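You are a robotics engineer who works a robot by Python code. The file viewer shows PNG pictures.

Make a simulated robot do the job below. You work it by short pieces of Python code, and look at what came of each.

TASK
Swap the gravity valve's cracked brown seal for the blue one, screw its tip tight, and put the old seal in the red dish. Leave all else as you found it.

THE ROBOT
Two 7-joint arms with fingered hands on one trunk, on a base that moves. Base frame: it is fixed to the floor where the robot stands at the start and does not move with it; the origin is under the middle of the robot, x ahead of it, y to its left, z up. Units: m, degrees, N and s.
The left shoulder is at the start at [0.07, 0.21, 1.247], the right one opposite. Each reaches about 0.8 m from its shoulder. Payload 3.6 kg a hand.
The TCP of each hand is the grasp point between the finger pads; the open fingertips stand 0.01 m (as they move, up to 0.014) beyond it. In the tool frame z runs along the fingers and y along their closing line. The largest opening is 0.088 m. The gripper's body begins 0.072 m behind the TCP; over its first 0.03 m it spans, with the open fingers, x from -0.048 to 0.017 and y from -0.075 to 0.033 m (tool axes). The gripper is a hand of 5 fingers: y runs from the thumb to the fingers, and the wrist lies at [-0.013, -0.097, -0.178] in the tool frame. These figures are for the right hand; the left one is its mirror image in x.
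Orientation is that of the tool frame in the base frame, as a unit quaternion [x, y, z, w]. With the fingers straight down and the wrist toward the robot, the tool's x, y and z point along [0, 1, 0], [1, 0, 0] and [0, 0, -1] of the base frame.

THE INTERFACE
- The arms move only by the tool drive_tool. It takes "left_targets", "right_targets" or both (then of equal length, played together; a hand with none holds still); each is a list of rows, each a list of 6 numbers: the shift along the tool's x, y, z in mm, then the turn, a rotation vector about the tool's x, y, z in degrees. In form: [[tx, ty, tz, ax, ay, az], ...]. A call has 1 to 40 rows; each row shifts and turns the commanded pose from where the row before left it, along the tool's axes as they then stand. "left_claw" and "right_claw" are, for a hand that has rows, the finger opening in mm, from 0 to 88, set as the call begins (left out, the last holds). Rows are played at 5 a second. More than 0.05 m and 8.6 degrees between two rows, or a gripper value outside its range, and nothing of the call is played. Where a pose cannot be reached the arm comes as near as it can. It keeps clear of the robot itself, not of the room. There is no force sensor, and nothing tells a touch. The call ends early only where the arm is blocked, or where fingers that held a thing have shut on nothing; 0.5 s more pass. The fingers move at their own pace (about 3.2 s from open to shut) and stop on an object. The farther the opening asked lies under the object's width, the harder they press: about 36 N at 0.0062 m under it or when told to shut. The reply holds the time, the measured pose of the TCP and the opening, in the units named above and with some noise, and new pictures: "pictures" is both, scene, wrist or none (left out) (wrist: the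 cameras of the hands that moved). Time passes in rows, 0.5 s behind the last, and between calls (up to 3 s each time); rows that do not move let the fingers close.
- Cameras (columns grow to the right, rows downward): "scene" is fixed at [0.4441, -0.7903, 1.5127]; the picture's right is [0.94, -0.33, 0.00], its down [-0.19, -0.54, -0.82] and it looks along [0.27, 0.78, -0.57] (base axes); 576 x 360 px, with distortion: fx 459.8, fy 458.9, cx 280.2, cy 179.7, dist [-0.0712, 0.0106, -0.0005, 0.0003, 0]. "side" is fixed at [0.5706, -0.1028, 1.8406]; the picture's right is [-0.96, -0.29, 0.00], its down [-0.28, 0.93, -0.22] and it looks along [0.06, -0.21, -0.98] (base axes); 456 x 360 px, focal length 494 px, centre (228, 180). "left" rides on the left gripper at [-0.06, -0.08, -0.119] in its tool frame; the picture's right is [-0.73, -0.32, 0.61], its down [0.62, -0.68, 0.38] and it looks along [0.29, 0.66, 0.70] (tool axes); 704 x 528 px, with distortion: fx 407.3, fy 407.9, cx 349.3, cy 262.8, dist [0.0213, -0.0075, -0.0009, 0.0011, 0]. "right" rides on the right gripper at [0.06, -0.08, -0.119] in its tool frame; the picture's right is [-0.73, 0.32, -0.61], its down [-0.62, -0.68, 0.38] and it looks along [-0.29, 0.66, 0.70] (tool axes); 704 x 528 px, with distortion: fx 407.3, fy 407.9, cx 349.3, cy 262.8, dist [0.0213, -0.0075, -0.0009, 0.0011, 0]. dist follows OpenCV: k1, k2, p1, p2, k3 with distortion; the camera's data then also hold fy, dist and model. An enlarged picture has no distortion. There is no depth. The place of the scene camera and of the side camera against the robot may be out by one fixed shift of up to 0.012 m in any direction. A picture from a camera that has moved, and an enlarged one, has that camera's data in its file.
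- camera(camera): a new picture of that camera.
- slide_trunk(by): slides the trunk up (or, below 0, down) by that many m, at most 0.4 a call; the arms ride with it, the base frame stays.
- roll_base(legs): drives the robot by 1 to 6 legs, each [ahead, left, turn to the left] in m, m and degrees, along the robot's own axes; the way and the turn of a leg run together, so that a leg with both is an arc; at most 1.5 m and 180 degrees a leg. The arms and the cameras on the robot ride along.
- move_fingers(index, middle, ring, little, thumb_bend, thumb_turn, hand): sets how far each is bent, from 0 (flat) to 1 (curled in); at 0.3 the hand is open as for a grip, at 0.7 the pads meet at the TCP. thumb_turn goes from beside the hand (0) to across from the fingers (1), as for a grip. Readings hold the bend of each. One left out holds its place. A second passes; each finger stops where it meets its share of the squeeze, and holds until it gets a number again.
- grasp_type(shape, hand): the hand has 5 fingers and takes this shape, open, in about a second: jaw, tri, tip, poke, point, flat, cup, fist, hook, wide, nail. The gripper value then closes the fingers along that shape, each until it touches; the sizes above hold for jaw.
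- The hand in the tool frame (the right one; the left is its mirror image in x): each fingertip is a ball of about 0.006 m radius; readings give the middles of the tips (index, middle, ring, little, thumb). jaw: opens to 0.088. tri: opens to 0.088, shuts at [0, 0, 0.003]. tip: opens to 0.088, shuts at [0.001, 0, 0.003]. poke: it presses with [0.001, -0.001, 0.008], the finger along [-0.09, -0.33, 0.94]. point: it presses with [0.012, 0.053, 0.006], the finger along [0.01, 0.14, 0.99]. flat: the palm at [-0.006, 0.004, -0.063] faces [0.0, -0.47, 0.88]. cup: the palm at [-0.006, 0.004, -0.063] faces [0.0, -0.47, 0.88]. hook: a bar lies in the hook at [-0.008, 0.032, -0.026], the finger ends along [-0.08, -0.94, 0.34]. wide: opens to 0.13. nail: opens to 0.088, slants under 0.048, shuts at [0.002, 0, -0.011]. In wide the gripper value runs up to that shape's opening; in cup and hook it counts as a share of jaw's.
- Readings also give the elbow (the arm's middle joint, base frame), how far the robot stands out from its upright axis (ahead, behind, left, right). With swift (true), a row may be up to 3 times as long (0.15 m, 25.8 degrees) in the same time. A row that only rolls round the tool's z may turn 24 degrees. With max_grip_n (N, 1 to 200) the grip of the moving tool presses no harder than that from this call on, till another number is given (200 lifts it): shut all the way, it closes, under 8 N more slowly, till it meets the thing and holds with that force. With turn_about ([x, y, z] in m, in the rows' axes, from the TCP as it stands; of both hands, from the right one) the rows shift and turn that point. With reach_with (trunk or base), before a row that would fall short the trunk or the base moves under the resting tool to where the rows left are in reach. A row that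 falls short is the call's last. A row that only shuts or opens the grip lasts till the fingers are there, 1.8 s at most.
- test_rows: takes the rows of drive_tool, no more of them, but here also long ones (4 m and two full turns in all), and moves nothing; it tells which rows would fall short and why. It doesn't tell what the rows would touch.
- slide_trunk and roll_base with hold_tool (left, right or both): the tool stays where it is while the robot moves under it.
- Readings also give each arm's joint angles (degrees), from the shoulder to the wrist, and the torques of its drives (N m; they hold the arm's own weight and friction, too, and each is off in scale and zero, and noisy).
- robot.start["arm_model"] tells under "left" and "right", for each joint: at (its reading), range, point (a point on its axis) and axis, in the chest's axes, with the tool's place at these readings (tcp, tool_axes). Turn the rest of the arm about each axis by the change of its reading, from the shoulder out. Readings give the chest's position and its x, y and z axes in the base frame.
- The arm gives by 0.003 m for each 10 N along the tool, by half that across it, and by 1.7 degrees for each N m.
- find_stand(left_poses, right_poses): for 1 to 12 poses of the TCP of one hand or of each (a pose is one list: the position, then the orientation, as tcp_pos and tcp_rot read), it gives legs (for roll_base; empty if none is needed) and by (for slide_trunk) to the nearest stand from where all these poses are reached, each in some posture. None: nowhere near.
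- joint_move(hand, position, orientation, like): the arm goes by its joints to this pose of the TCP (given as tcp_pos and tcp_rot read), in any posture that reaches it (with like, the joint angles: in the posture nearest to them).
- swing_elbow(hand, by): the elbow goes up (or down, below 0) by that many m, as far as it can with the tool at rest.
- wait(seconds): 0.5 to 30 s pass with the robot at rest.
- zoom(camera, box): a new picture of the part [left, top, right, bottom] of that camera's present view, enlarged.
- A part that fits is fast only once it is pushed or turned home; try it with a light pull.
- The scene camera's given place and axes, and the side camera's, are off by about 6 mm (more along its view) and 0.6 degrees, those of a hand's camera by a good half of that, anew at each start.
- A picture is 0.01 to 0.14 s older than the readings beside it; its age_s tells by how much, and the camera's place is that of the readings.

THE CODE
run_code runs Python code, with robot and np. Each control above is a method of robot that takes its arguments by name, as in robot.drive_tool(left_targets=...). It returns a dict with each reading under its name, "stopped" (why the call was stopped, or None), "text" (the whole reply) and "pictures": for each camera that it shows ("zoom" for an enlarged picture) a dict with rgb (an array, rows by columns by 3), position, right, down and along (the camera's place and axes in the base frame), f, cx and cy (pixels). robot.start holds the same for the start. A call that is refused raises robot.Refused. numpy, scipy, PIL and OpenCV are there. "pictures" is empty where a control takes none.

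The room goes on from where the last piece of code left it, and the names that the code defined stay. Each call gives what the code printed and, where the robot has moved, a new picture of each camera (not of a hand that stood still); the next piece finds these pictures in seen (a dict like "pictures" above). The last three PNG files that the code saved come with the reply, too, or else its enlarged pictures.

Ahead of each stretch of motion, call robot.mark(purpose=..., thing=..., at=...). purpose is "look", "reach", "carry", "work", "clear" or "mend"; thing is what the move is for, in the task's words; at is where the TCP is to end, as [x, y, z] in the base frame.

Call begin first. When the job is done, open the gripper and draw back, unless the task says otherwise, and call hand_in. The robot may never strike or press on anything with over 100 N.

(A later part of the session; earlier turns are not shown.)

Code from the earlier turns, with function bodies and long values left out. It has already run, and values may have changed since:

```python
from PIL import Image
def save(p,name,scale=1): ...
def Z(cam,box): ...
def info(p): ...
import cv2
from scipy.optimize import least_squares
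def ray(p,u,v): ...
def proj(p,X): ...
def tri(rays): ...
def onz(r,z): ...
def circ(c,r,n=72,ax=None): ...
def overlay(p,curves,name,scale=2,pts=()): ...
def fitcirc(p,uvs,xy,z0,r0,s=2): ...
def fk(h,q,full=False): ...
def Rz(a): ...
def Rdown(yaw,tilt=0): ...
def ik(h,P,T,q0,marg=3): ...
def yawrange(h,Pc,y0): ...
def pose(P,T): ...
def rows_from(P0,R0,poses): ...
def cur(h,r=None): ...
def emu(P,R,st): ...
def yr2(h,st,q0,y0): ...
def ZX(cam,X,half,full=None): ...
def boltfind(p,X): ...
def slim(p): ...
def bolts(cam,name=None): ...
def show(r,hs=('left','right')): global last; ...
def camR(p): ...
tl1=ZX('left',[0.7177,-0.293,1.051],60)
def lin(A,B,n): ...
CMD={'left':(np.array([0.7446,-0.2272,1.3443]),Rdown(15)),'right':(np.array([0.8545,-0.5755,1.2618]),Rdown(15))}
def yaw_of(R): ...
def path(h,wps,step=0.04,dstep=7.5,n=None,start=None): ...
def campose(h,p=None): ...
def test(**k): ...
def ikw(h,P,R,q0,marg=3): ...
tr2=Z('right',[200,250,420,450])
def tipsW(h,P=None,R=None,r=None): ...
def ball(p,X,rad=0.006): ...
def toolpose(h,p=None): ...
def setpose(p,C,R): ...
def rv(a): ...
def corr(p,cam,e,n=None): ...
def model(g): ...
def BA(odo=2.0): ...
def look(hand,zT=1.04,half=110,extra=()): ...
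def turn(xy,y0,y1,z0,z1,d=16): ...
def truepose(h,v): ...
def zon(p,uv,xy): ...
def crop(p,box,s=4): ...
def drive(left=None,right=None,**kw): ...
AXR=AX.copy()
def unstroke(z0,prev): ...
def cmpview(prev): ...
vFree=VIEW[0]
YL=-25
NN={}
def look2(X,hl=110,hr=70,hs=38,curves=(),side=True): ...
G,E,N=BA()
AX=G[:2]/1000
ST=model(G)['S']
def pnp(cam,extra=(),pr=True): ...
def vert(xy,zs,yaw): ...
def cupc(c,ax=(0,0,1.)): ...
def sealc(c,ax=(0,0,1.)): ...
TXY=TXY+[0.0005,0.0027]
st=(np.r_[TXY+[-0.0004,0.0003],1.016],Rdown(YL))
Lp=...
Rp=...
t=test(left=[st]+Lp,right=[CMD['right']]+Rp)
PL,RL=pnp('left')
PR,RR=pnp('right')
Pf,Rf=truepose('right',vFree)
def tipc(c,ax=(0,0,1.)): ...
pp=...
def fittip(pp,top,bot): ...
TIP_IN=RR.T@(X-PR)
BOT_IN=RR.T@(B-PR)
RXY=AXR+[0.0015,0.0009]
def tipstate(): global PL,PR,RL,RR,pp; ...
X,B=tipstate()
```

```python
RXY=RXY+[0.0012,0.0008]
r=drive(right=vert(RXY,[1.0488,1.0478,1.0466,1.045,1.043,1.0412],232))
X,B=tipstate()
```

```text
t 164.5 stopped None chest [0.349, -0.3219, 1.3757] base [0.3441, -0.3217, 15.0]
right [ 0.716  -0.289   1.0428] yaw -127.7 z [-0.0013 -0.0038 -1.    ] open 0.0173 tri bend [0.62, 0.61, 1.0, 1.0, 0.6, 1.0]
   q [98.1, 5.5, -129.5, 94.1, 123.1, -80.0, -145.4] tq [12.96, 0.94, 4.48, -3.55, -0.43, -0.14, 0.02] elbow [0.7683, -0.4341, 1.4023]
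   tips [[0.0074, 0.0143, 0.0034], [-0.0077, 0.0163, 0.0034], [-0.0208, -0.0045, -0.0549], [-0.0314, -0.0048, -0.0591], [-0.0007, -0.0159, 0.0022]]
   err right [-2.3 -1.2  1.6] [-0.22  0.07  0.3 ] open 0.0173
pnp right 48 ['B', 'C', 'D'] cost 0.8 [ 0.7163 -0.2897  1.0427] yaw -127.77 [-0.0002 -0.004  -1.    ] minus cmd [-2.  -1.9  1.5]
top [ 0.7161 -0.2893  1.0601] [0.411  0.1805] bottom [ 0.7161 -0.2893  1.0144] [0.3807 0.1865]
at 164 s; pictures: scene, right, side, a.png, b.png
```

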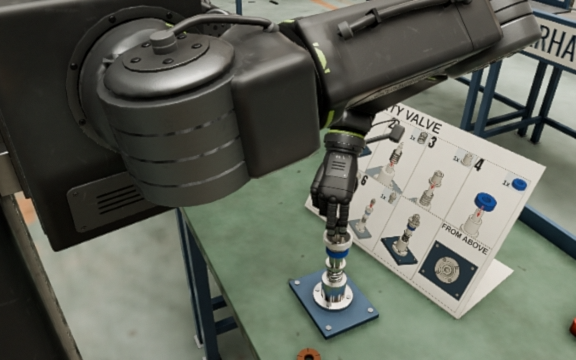

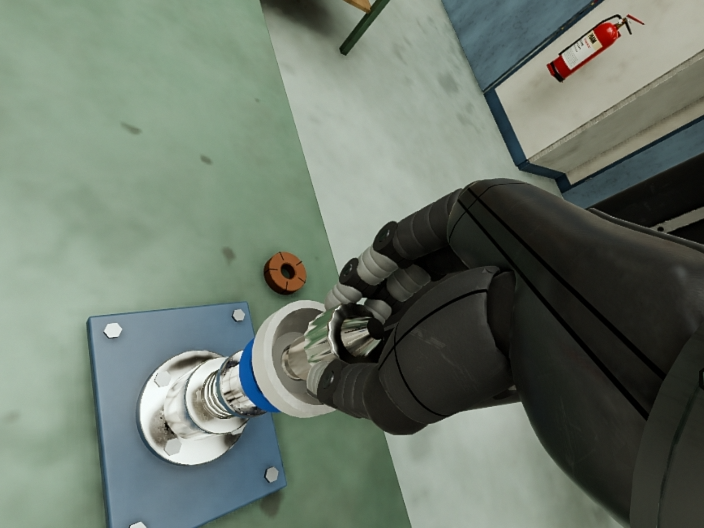

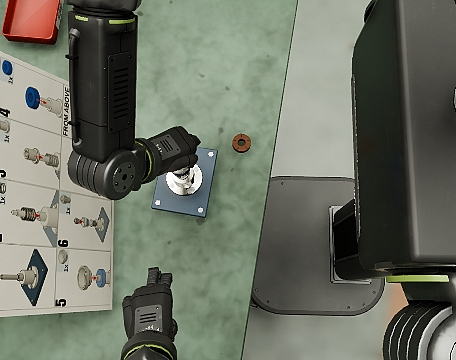

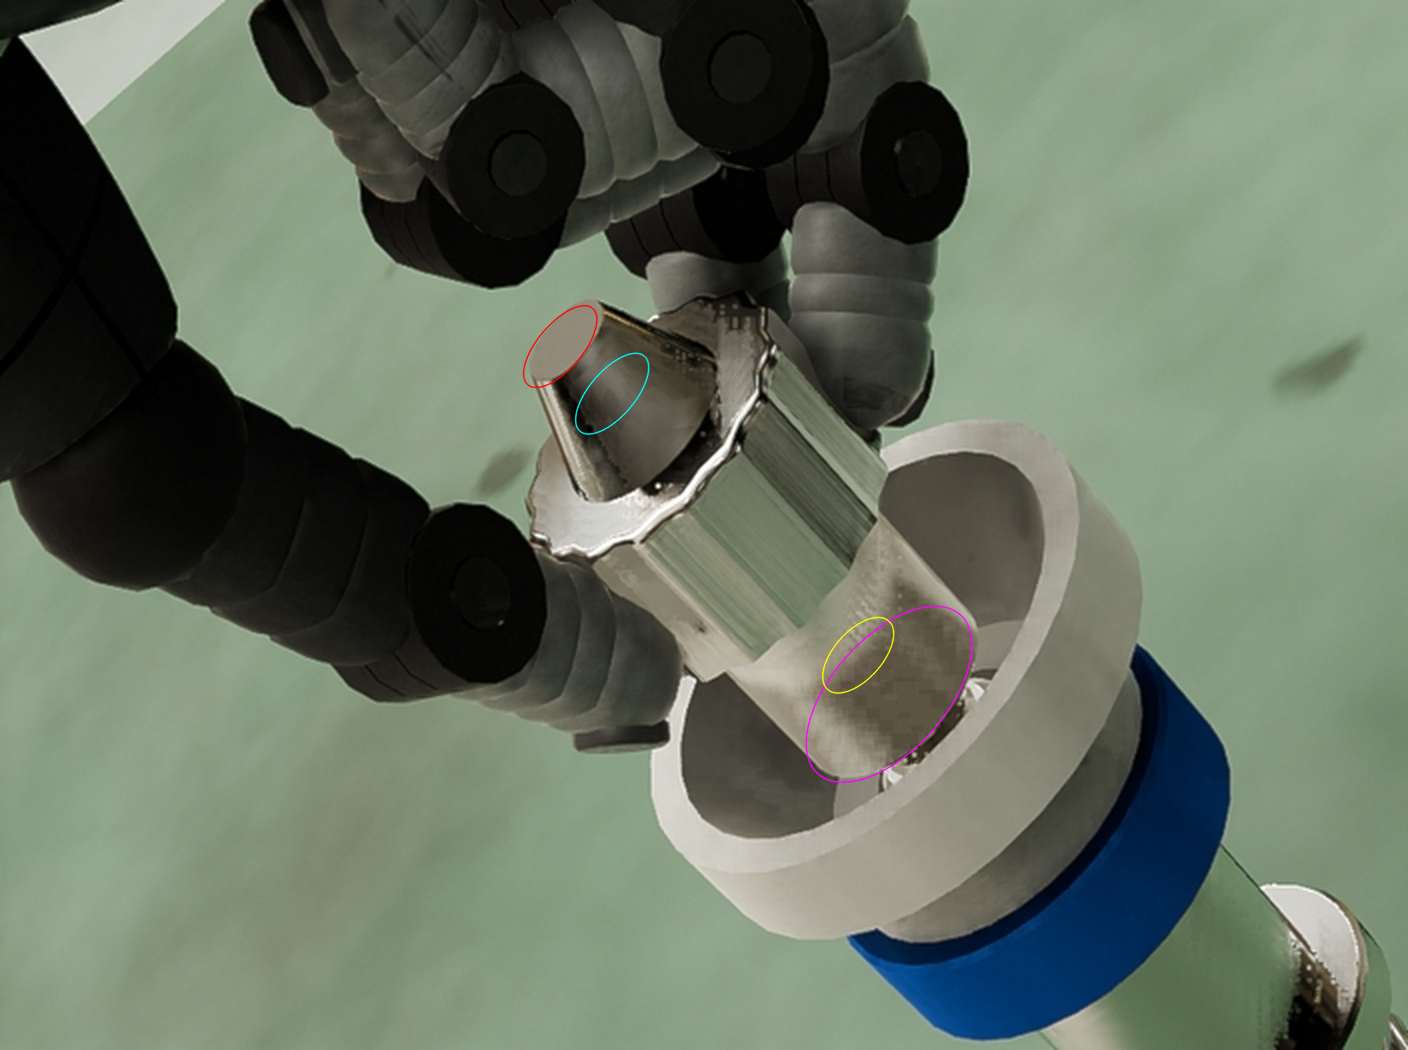

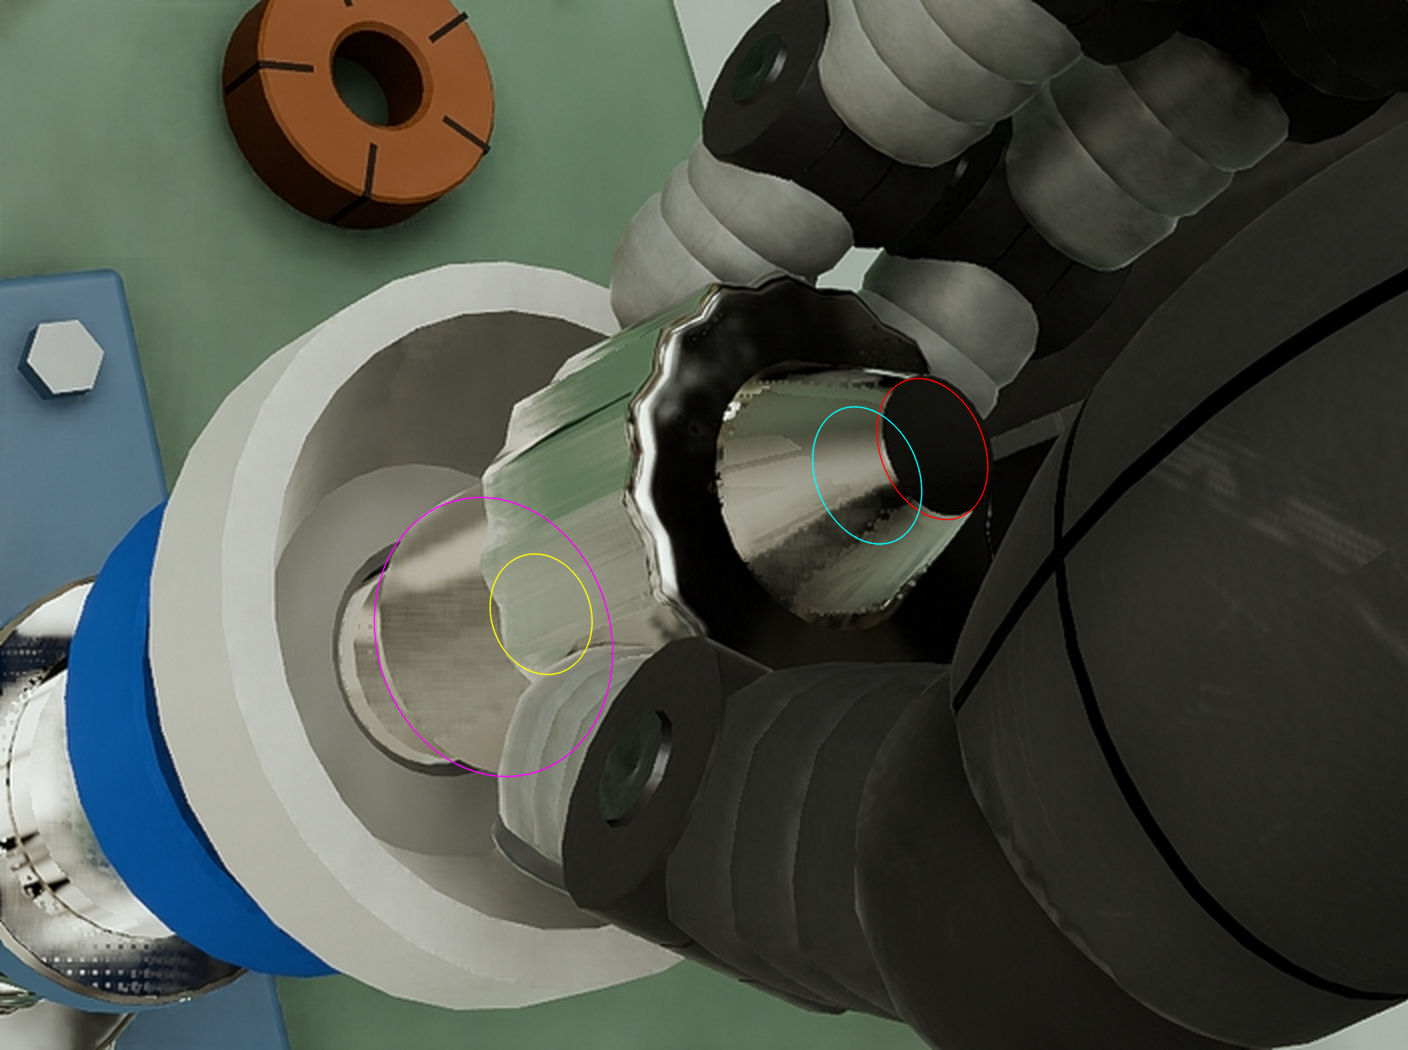

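```python
robot.mark(purpose='work',thing="the valve's tip",at=[float(AX[0]),float(AX[1]),1.037])
AXS=AX+[0.0008,0.0002]
pth=turn(AXS,232,34,1.0408,1.0393)
for i,w in enumerate((0.75,0.5,0.3,0.15)): pth[i][0][:2]+=w*(RXY-AXS)
r=drive(right=pth)
def gauge(name='a.png'):
    global PL,RL,PR,RR
    PL,RL=pnp('left',pr=False);PR,RR=pnp('right')
    T=model(G)['T'];ims=[];out={}
    for c,hf in(('left',62),('right',100)):
        p=corr(ZX(c,np.r_[AX,1.04],hf),c,E[c],NN[c]);out[c]=p
        overlay(p,[circ(T,0.004)],'_t.png',pts=[T+[0,0,0.001*k] for k in range(0,7,2)])
        im=Image.open('_t.png').convert('RGB');ims.append(np.array(im.crop((300,200,1100,950))))
    import os;os.remove('_t.png')
    Image.fromarray(np.hstack(ims)).save(name);return out
gg=gauge()
```

```text
t 167.8 stopped None chest [0.3491, -0.3231, 1.3777] base [0.344, -0.3217, 15.0]
right [ 0.715  -0.289   1.0408] yaw 34.3 z [ 0.0008 -0.0027 -1.    ] open 0.0181 tri bend [0.62, 0.62, 1.0, 1.0, 0.6, 1.0]
   q [65.4, 41.9, -103.2, 135.7, 18.5, -78.2, 84.8] tq [8.64, 2.0, 4.12, 0.16, -0.69, -0.34, -0.03] elbow [0.7316, -0.6285, 1.2712]
   tips [[0.0077, 0.0136, 0.0025], [-0.0068, 0.0152, 0.0026], [-0.0208, -0.0045, -0.0549], [-0.0314, -0.0048, -0.0591], [0.0008, -0.0168, 0.002]]
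   err right [-1.5  0.3  1.5] [-0.16 -0.05  0.31] open 0.0181
pnp right 50 ['A', 'B', 'D'] cost 1.5 [ 0.7165 -0.2892  1.0415] yaw 34.31 [ 0.0014  0.     -1.    ] minus cmd [-0.1  0.   2.2]
at 168 s; pictures: scene, right, side, a.png
```

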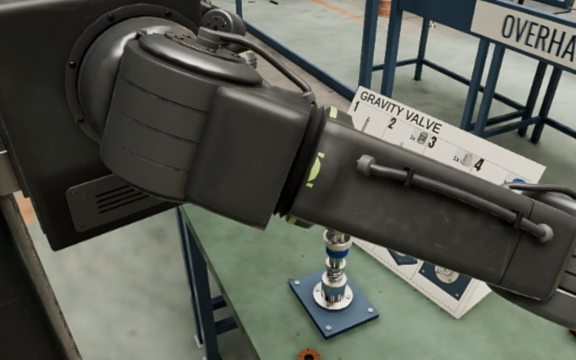

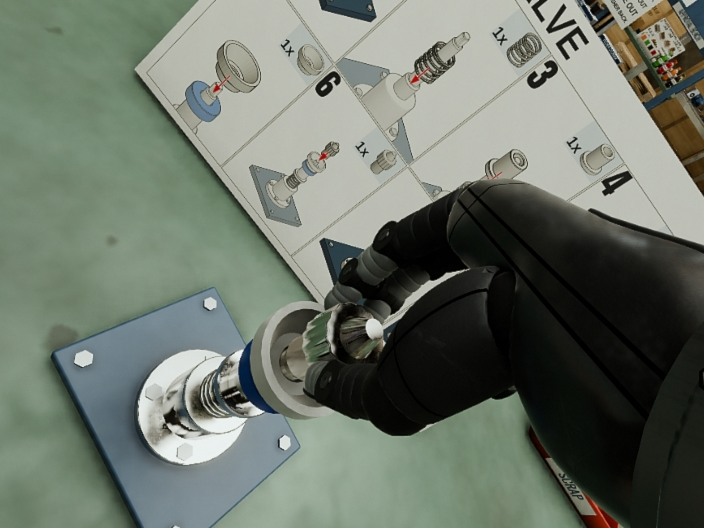

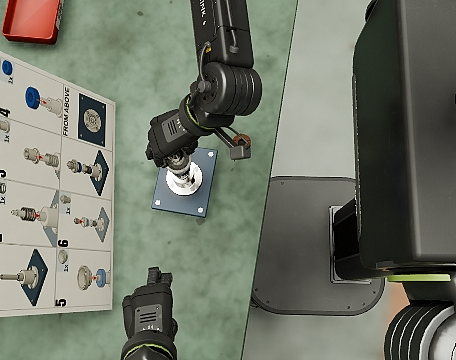

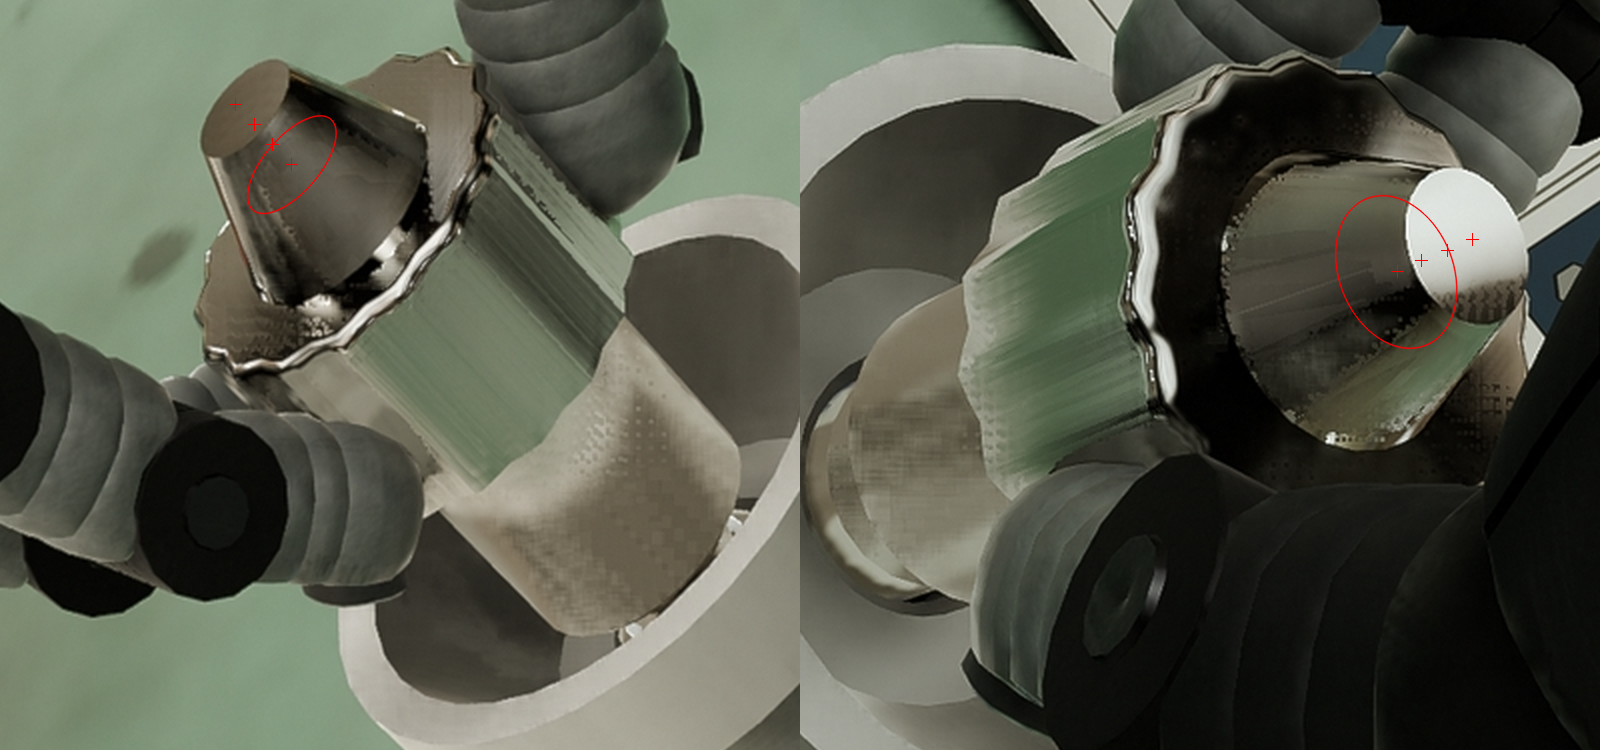

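```python
def instroke(h,y1=34,n=None,y0=232):
    z0=1.0539+h-0.0178
    y=yaw_of(CMD['right'][1])%360
    r=drive(right=[CMD['right']]+turn(AXS,y,y0,CMD['right'][0][2],z0,d=22),right_claw=36,quiet=True)
    kw={'max_grip_n':n} if n else {}
    r=drive(right=[CMD['right']],right_claw=0,quiet=True,**kw)
    assert r['right_opening']>0.015
    r=drive(right=turn(AXS,y0,y1,z0,z0-0.002*(y0-y1)/198),quiet=True)
    f=np.array(r['right_fingertips']);print('tq',r['right_joint torques'],'tips',f[[0,1,4]].tolist())
    assert r['right_opening']>0.015 and f[4,1]<-0.012
    return r
h=0.0054
for i in range(3):
    instroke(h,n=18);h-=0.00082
gg=gauge();print(h)
```

```text
err right [-1.6 -0.1 -0.4] [-0.18  0.18  0.19] open 0.037
   err right [-0.9  0.2  0.5] [-0.29  0.22  0.08] open 0.02
   err right [-1.1  0.1  0.4] [0.05 0.1  0.05] open 0.0196
tq [8.29, 1.98, 4.15, 0.33, -0.67, -0.36, -0.12] tips [[0.0067, 0.0156, 0.0029], [-0.0071, 0.0163, 0.0017], [0.001, -0.0158, 0.0019]]
   err right [-0.8  0.2 -0.6] [-0.11  0.04  0.44] open 0.0369
   err right [-1.  -0.3 -1.5] [-0.18 -0.18  0.19] open 0.0211
   err right [-2.3  0.6 -0.5] [0.26 0.25 0.05] open 0.0194
tq [8.0, 2.45, 3.72, -0.16, -0.69, -0.55, -0.13] tips [[0.0071, 0.0145, 0.0031], [-0.0074, 0.0148, 0.0022], [0.0021, -0.0158, 0.002]]
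   err right [-1.2  0.1 -0.8] [-0.11  0.04  0.3 ] open 0.036
   err right [-1.2 -0.  -1.2] [-0.25 -0.03  0.08] open 0.0171
   err right [-0.7  0.5 -0.1] [-0.16 -0.3  -0.1 ] open 0.0152
tq [7.73, 2.24, 3.69, 0.48, -0.24, -0.47, -0.16] tips [[0.0086, 0.0144, 0.0035], [-0.0072, 0.0149, 0.0047], [0.0015, -0.0161, 0.0022]]
pnp right 52 ['A', 'B', 'D'] cost 3.4 [ 0.7162 -0.2887  1.0373] yaw 33.89 [ 0.0076 -0.0002 -1.    ] minus cmd [-0.3  0.5 -0.6]
0.0029400000000000008
at 194 s; pictures: scene, right, side, a.png
```

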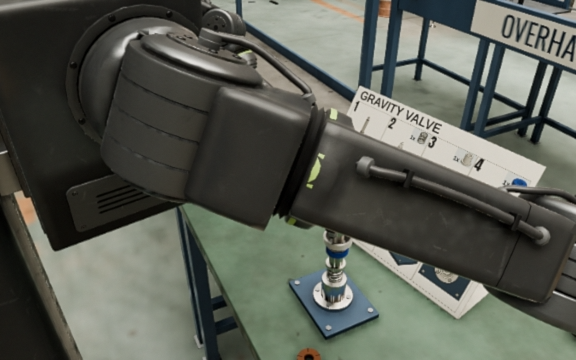

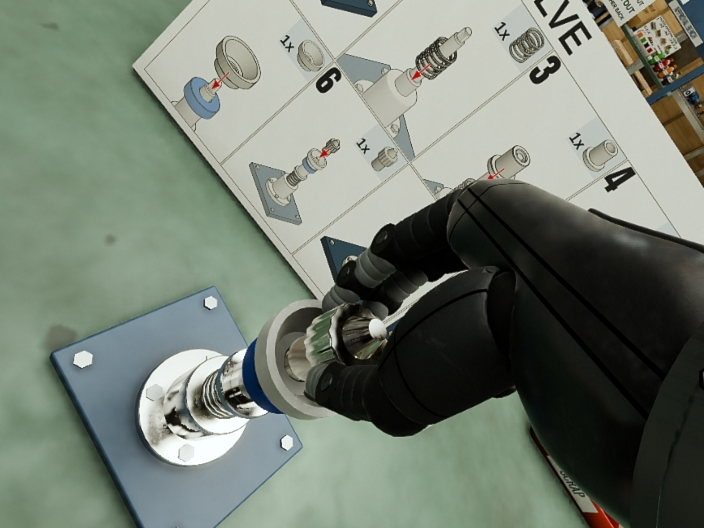

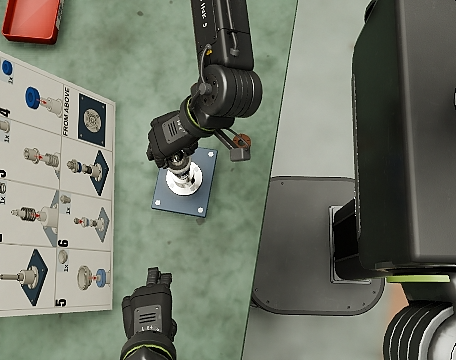

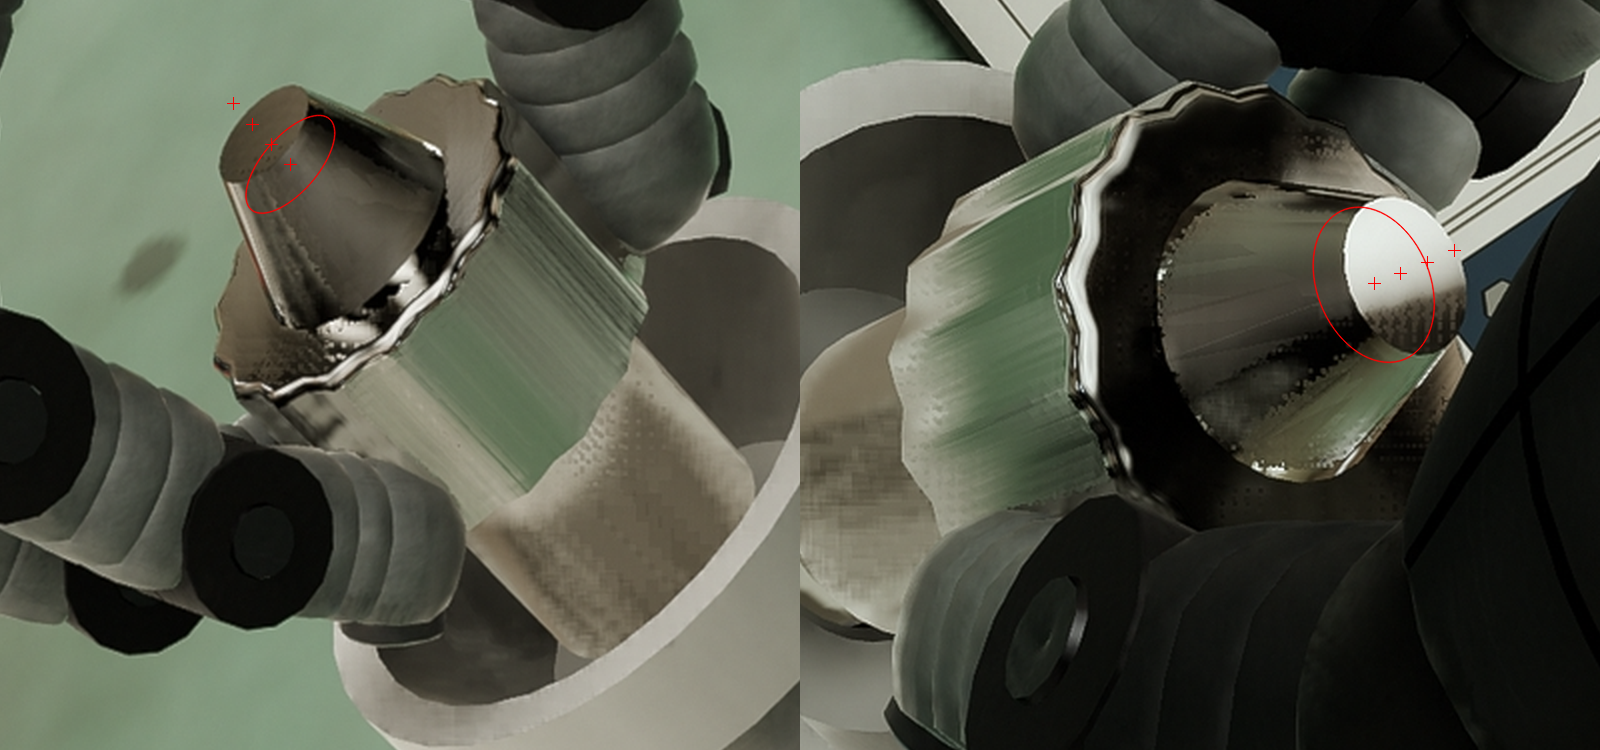

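```python
def instroke(h,y1=34,n=None,y0=232,d=16):
    z0=1.0539+h-0.0165
    y=yaw_of(CMD['right'][1])%360
    r=drive(right=[CMD['right']]+turn(AXS,y,y0,CMD['right'][0][2],z0,d=22),right_claw=36,quiet=True)
    kw={'max_grip_n':n} if n else {}
    r=drive(right=[CMD['right']],right_claw=0,quiet=True,**kw)
    assert r['right_opening']>0.014
    r=drive(right=turn(AXS,y0,y1,z0,z0-0.0013*(y0-y1)/198,d=d),quiet=True)
    f=np.array(r['right_fingertips']);print('tq',r['right_joint torques'],'tips',f[[0,1,4]].tolist())
    assert r['right_opening']>0.014 and f[4,1]<-0.012
    return r
h=0.00285
for i in range(3):
    instroke(h);h-=0.00082
gg=gauge();print(h)
```

```text
err right [-0.8 -0.3 -1.4] [-0.33  0.11  0.3 ] open 0.0358
   err right [-0.8 -0.  -1.5] [-0.44 -0.21  0.19] open 0.0189
   err right [-1.9 -0.6  0. ] [-0.26  0.01  0.05] open 0.0186
tq [9.36, 2.0, 5.3, 0.53, -0.9, -0.3, -0.02] tips [[0.0094, 0.0153, 0.003], [-0.0069, 0.016, 0.0031], [0.0008, -0.0162, 0.0026]]
   err right [-2.3 -0.6 -1.7] [-0.4  -0.1   0.08] open 0.0361
   err right [-2.2 -0.8 -1.9] [-0.4  -0.1   0.08] open 0.0204
   err right [-0.8  0.5 -1. ] [ 0.1  -0.05 -0.05] open 0.0196
tq [8.17, 2.61, 3.39, 1.74, -0.02, -0.69, -0.17] tips [[0.0072, 0.0148, 0.0024], [-0.0074, 0.0144, 0.0025], [0.0026, -0.0171, 0.0017]]
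   err right [-0.4 -1.4 -0.4] [-0.36  0.    0.19] open 0.0354
   err right [-0.4 -0.9 -0.6] [-0.33 -0.25  0.19] open 0.0186
   err right [-1.7  1.2 -1. ] [ 0.26 -0.01  0.05] open 0.017
tq [7.45, 2.59, 3.56, 0.88, -0.17, -0.5, -0.1] tips [[0.0086, 0.014, 0.0028], [-0.0082, 0.0143, 0.0026], [0.0007, -0.0169, 0.0026]]
pnp right 54 ['A', 'B', 'D'] cost 0.6 [ 0.7158 -0.2888  1.0366] yaw 34.20 [-0.0009  0.0041 -1.    ] minus cmd [-0.7  0.5 -0.7]
0.00039000000000000016
at 223 s; pictures: scene, side, a.png
```

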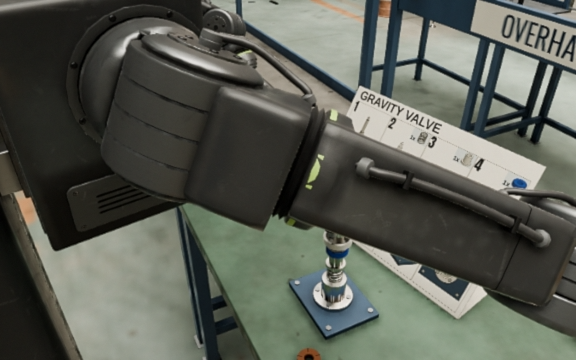

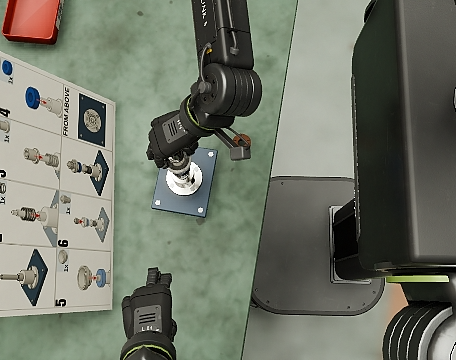

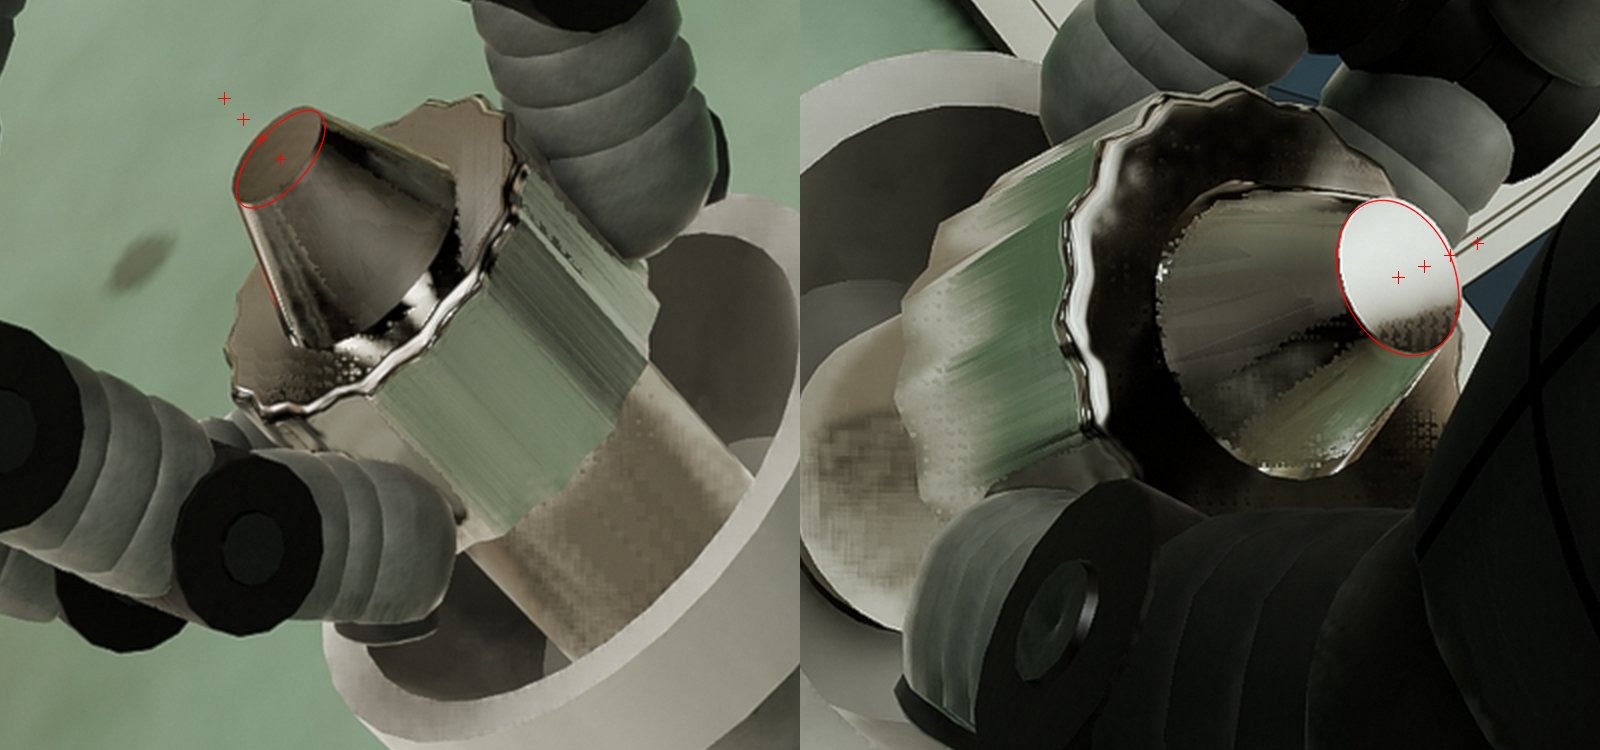

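```python
z0=1.038
r=drive(right=[CMD['right']]+turn(AXS,34,210,CMD['right'][0][2],z0,d=22),right_claw=36,quiet=True)
r=drive(right=[CMD['right']],right_claw=0,max_grip_n=32)
SN=[]
def snap(lbl):
    a=Z('right',[295,280,405,390]);b=Z('left',[305,62,375,122])
    SN.append((lbl,a,b))
    rows=[]
    for k in(1,2):
        rows.append(np.hstack([np.array(Image.fromarray(s[k]['rgb']).crop((100,20,620,520))) for s in SN[-3:]]))
    Image.fromarray(np.vstack(rows)).save('c.png')
snap(210)
r=drive(right=turn(AXS,210,142.5,z0,z0-0.0004,d=12));snap(142.5)
```

```text
err right [-1.3 -0.4 -0.8] [-0.16 -0.04 -0.  ] open 0.035
t 228.2 stopped None chest [0.3505, -0.3232, 1.3767] base [0.3441, -0.3217, 15.0]
right [ 0.7167 -0.2897  1.0378] yaw -150.0 z [ 0.0015 -0.0055 -1.    ] open 0.0138 tri bend [0.63, 0.62, 0.99, 1.0, 0.6, 1.0]
   q [93.9, 12.8, -125.3, 93.1, 125.8, -76.8, -130.6] tq [11.8, -0.49, 5.32, -1.42, 0.72, -0.31, -0.07] elbow [0.7742, -0.4729, 1.3796]
   tips [[0.007, 0.013, 0.0036], [-0.0077, 0.0139, 0.0029], [-0.0206, -0.0062, -0.0508], [-0.0307, -0.0057, -0.0565], [0.0003, -0.0169, 0.0022]]
   err right [ 0.2 -0.4 -0.2] [-0.31 -0.08 -0.  ] open 0.0138
t 230.2 stopped None chest [0.3486, -0.3232, 1.3752] base [0.344, -0.3217, 15.0]
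right [ 0.7118 -0.2941  1.0362] yaw 142.7 z [-0.0027 -0.0036 -1.    ] open 0.0116 tri bend [0.68, 0.61, 1.0, 1.0, 0.6, 1.0]
   q [93.0, 34.0, -124.4, 107.4, 126.6, -43.2, -82.3] tq [13.16, 0.31, 7.71, -3.47, 0.37, 1.53, -0.09] elbow [0.7684, -0.5856, 1.3721]
   tips [[0.0074, 0.0098, 0.0032], [-0.0068, 0.0157, 0.0044], [-0.0212, -0.004, -0.0552], [-0.0312, -0.0044, -0.0592], [-0.0089, -0.0157, 0.0008]]
   err right [-4.7 -4.8 -1.4] [-0.2   0.15  0.22] open 0.0116
at 230 s; pictures: scene, right, side, c.png
```

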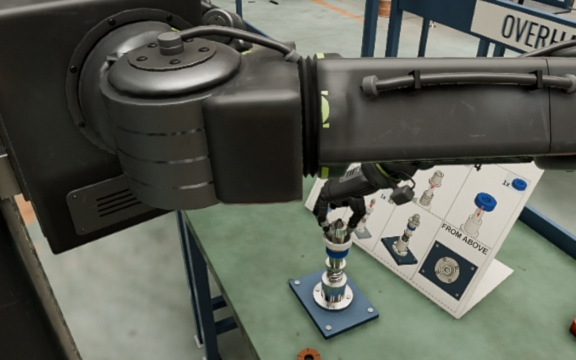

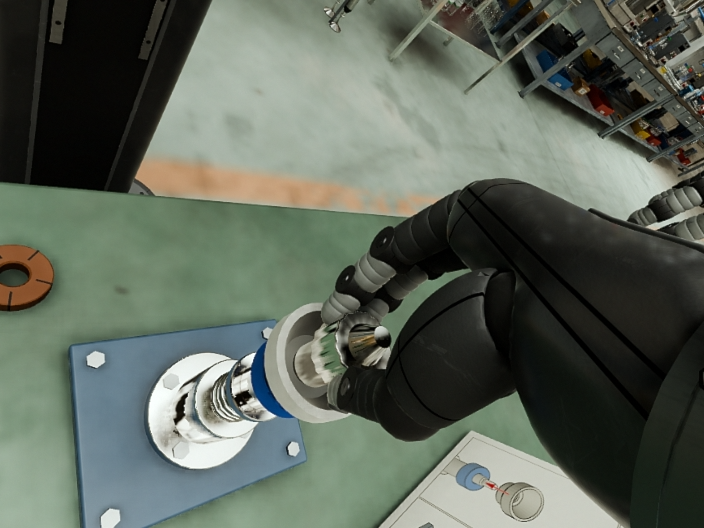

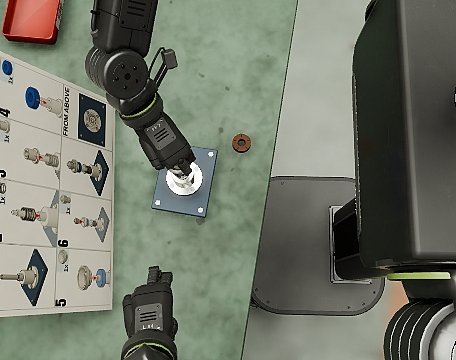

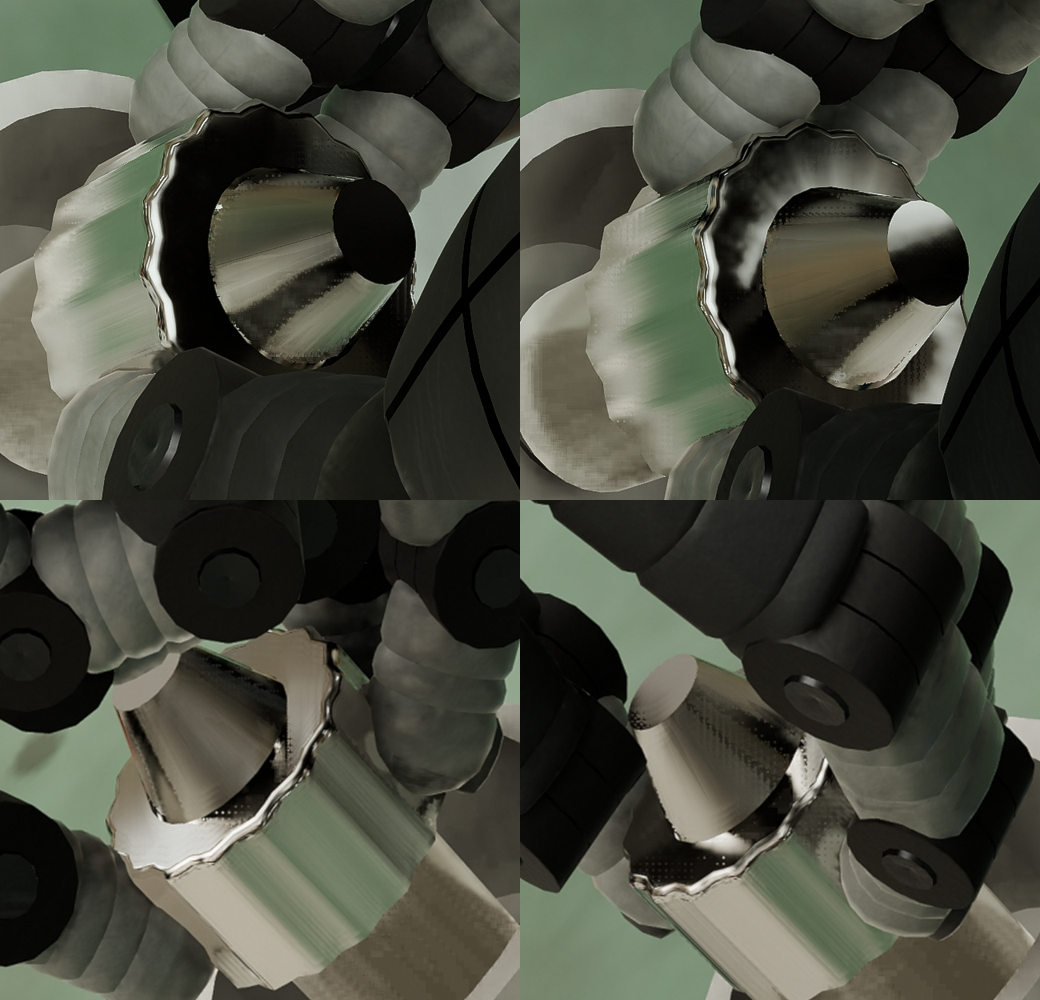

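```python
PL,RL=pnp('left',pr=False);PR,RR=pnp('right')
def rect(p,z=1.0434,half=0.018,n=500,c=None):
    c=AX if c is None else c
    g=np.linspace(-half,half,n);xx,yy=np.meshgrid(g,-g)
    uv=proj(p,np.c_[c[0]+xx.ravel(),c[1]+yy.ravel(),np.full(n*n,z)]).astype(np.float32)-0.5
    im=cv2.remap(p['rgb'],uv[:,0].reshape(n,n),uv[:,1].reshape(n,n),cv2.INTER_CUBIC)
    im=(255*(im/255.)**0.6).astype(np.uint8)
    for k in range(16):
        a=np.radians(k*22.5);d=np.array([np.cos(a),-np.sin(a)])*n/2/half
        cv2.line(im,tuple((n/2+d*0.0148).astype(int).tolist()),tuple((n/2+d*0.0172).astype(int).tolist()),(255,0,0),1,cv2.LINE_AA)
    return im
nowR=corr(ZX('right',np.r_[AX,1.04],90),'right',E['right'],NN['right']);nowL=corr(ZX('left',np.r_[AX,1.04],60),'left',E['left'],NN['left'])
o1=corr(tr2,'right',E['right'],N[6]);o2=corr(tl1,'left',E['left'],N[5])
Image.fromarray(np.vstack([np.hstack([rect(o1),rect(o2),rect(corr(SN[0][1],'right',E['right']))]),np.hstack([rect(nowR),rect(nowL),rect(gg['right'])])])).save('a.png')
overlay(nowL,[circ(model(G)['T'],0.004)],'b.png');overlay(nowR,[circ(model(G)['T'],0.004)],'c.png')
```

```text
pnp right 56 ['A', 'C', 'D'] cost 2.1 [ 0.7124 -0.2928  1.0368] yaw 142.81 [-0.0043 -0.002  -1.    ] minus cmd [-4.1 -3.6 -0.8]
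at 230 s; pictures: a.png, b.png, c.png
```

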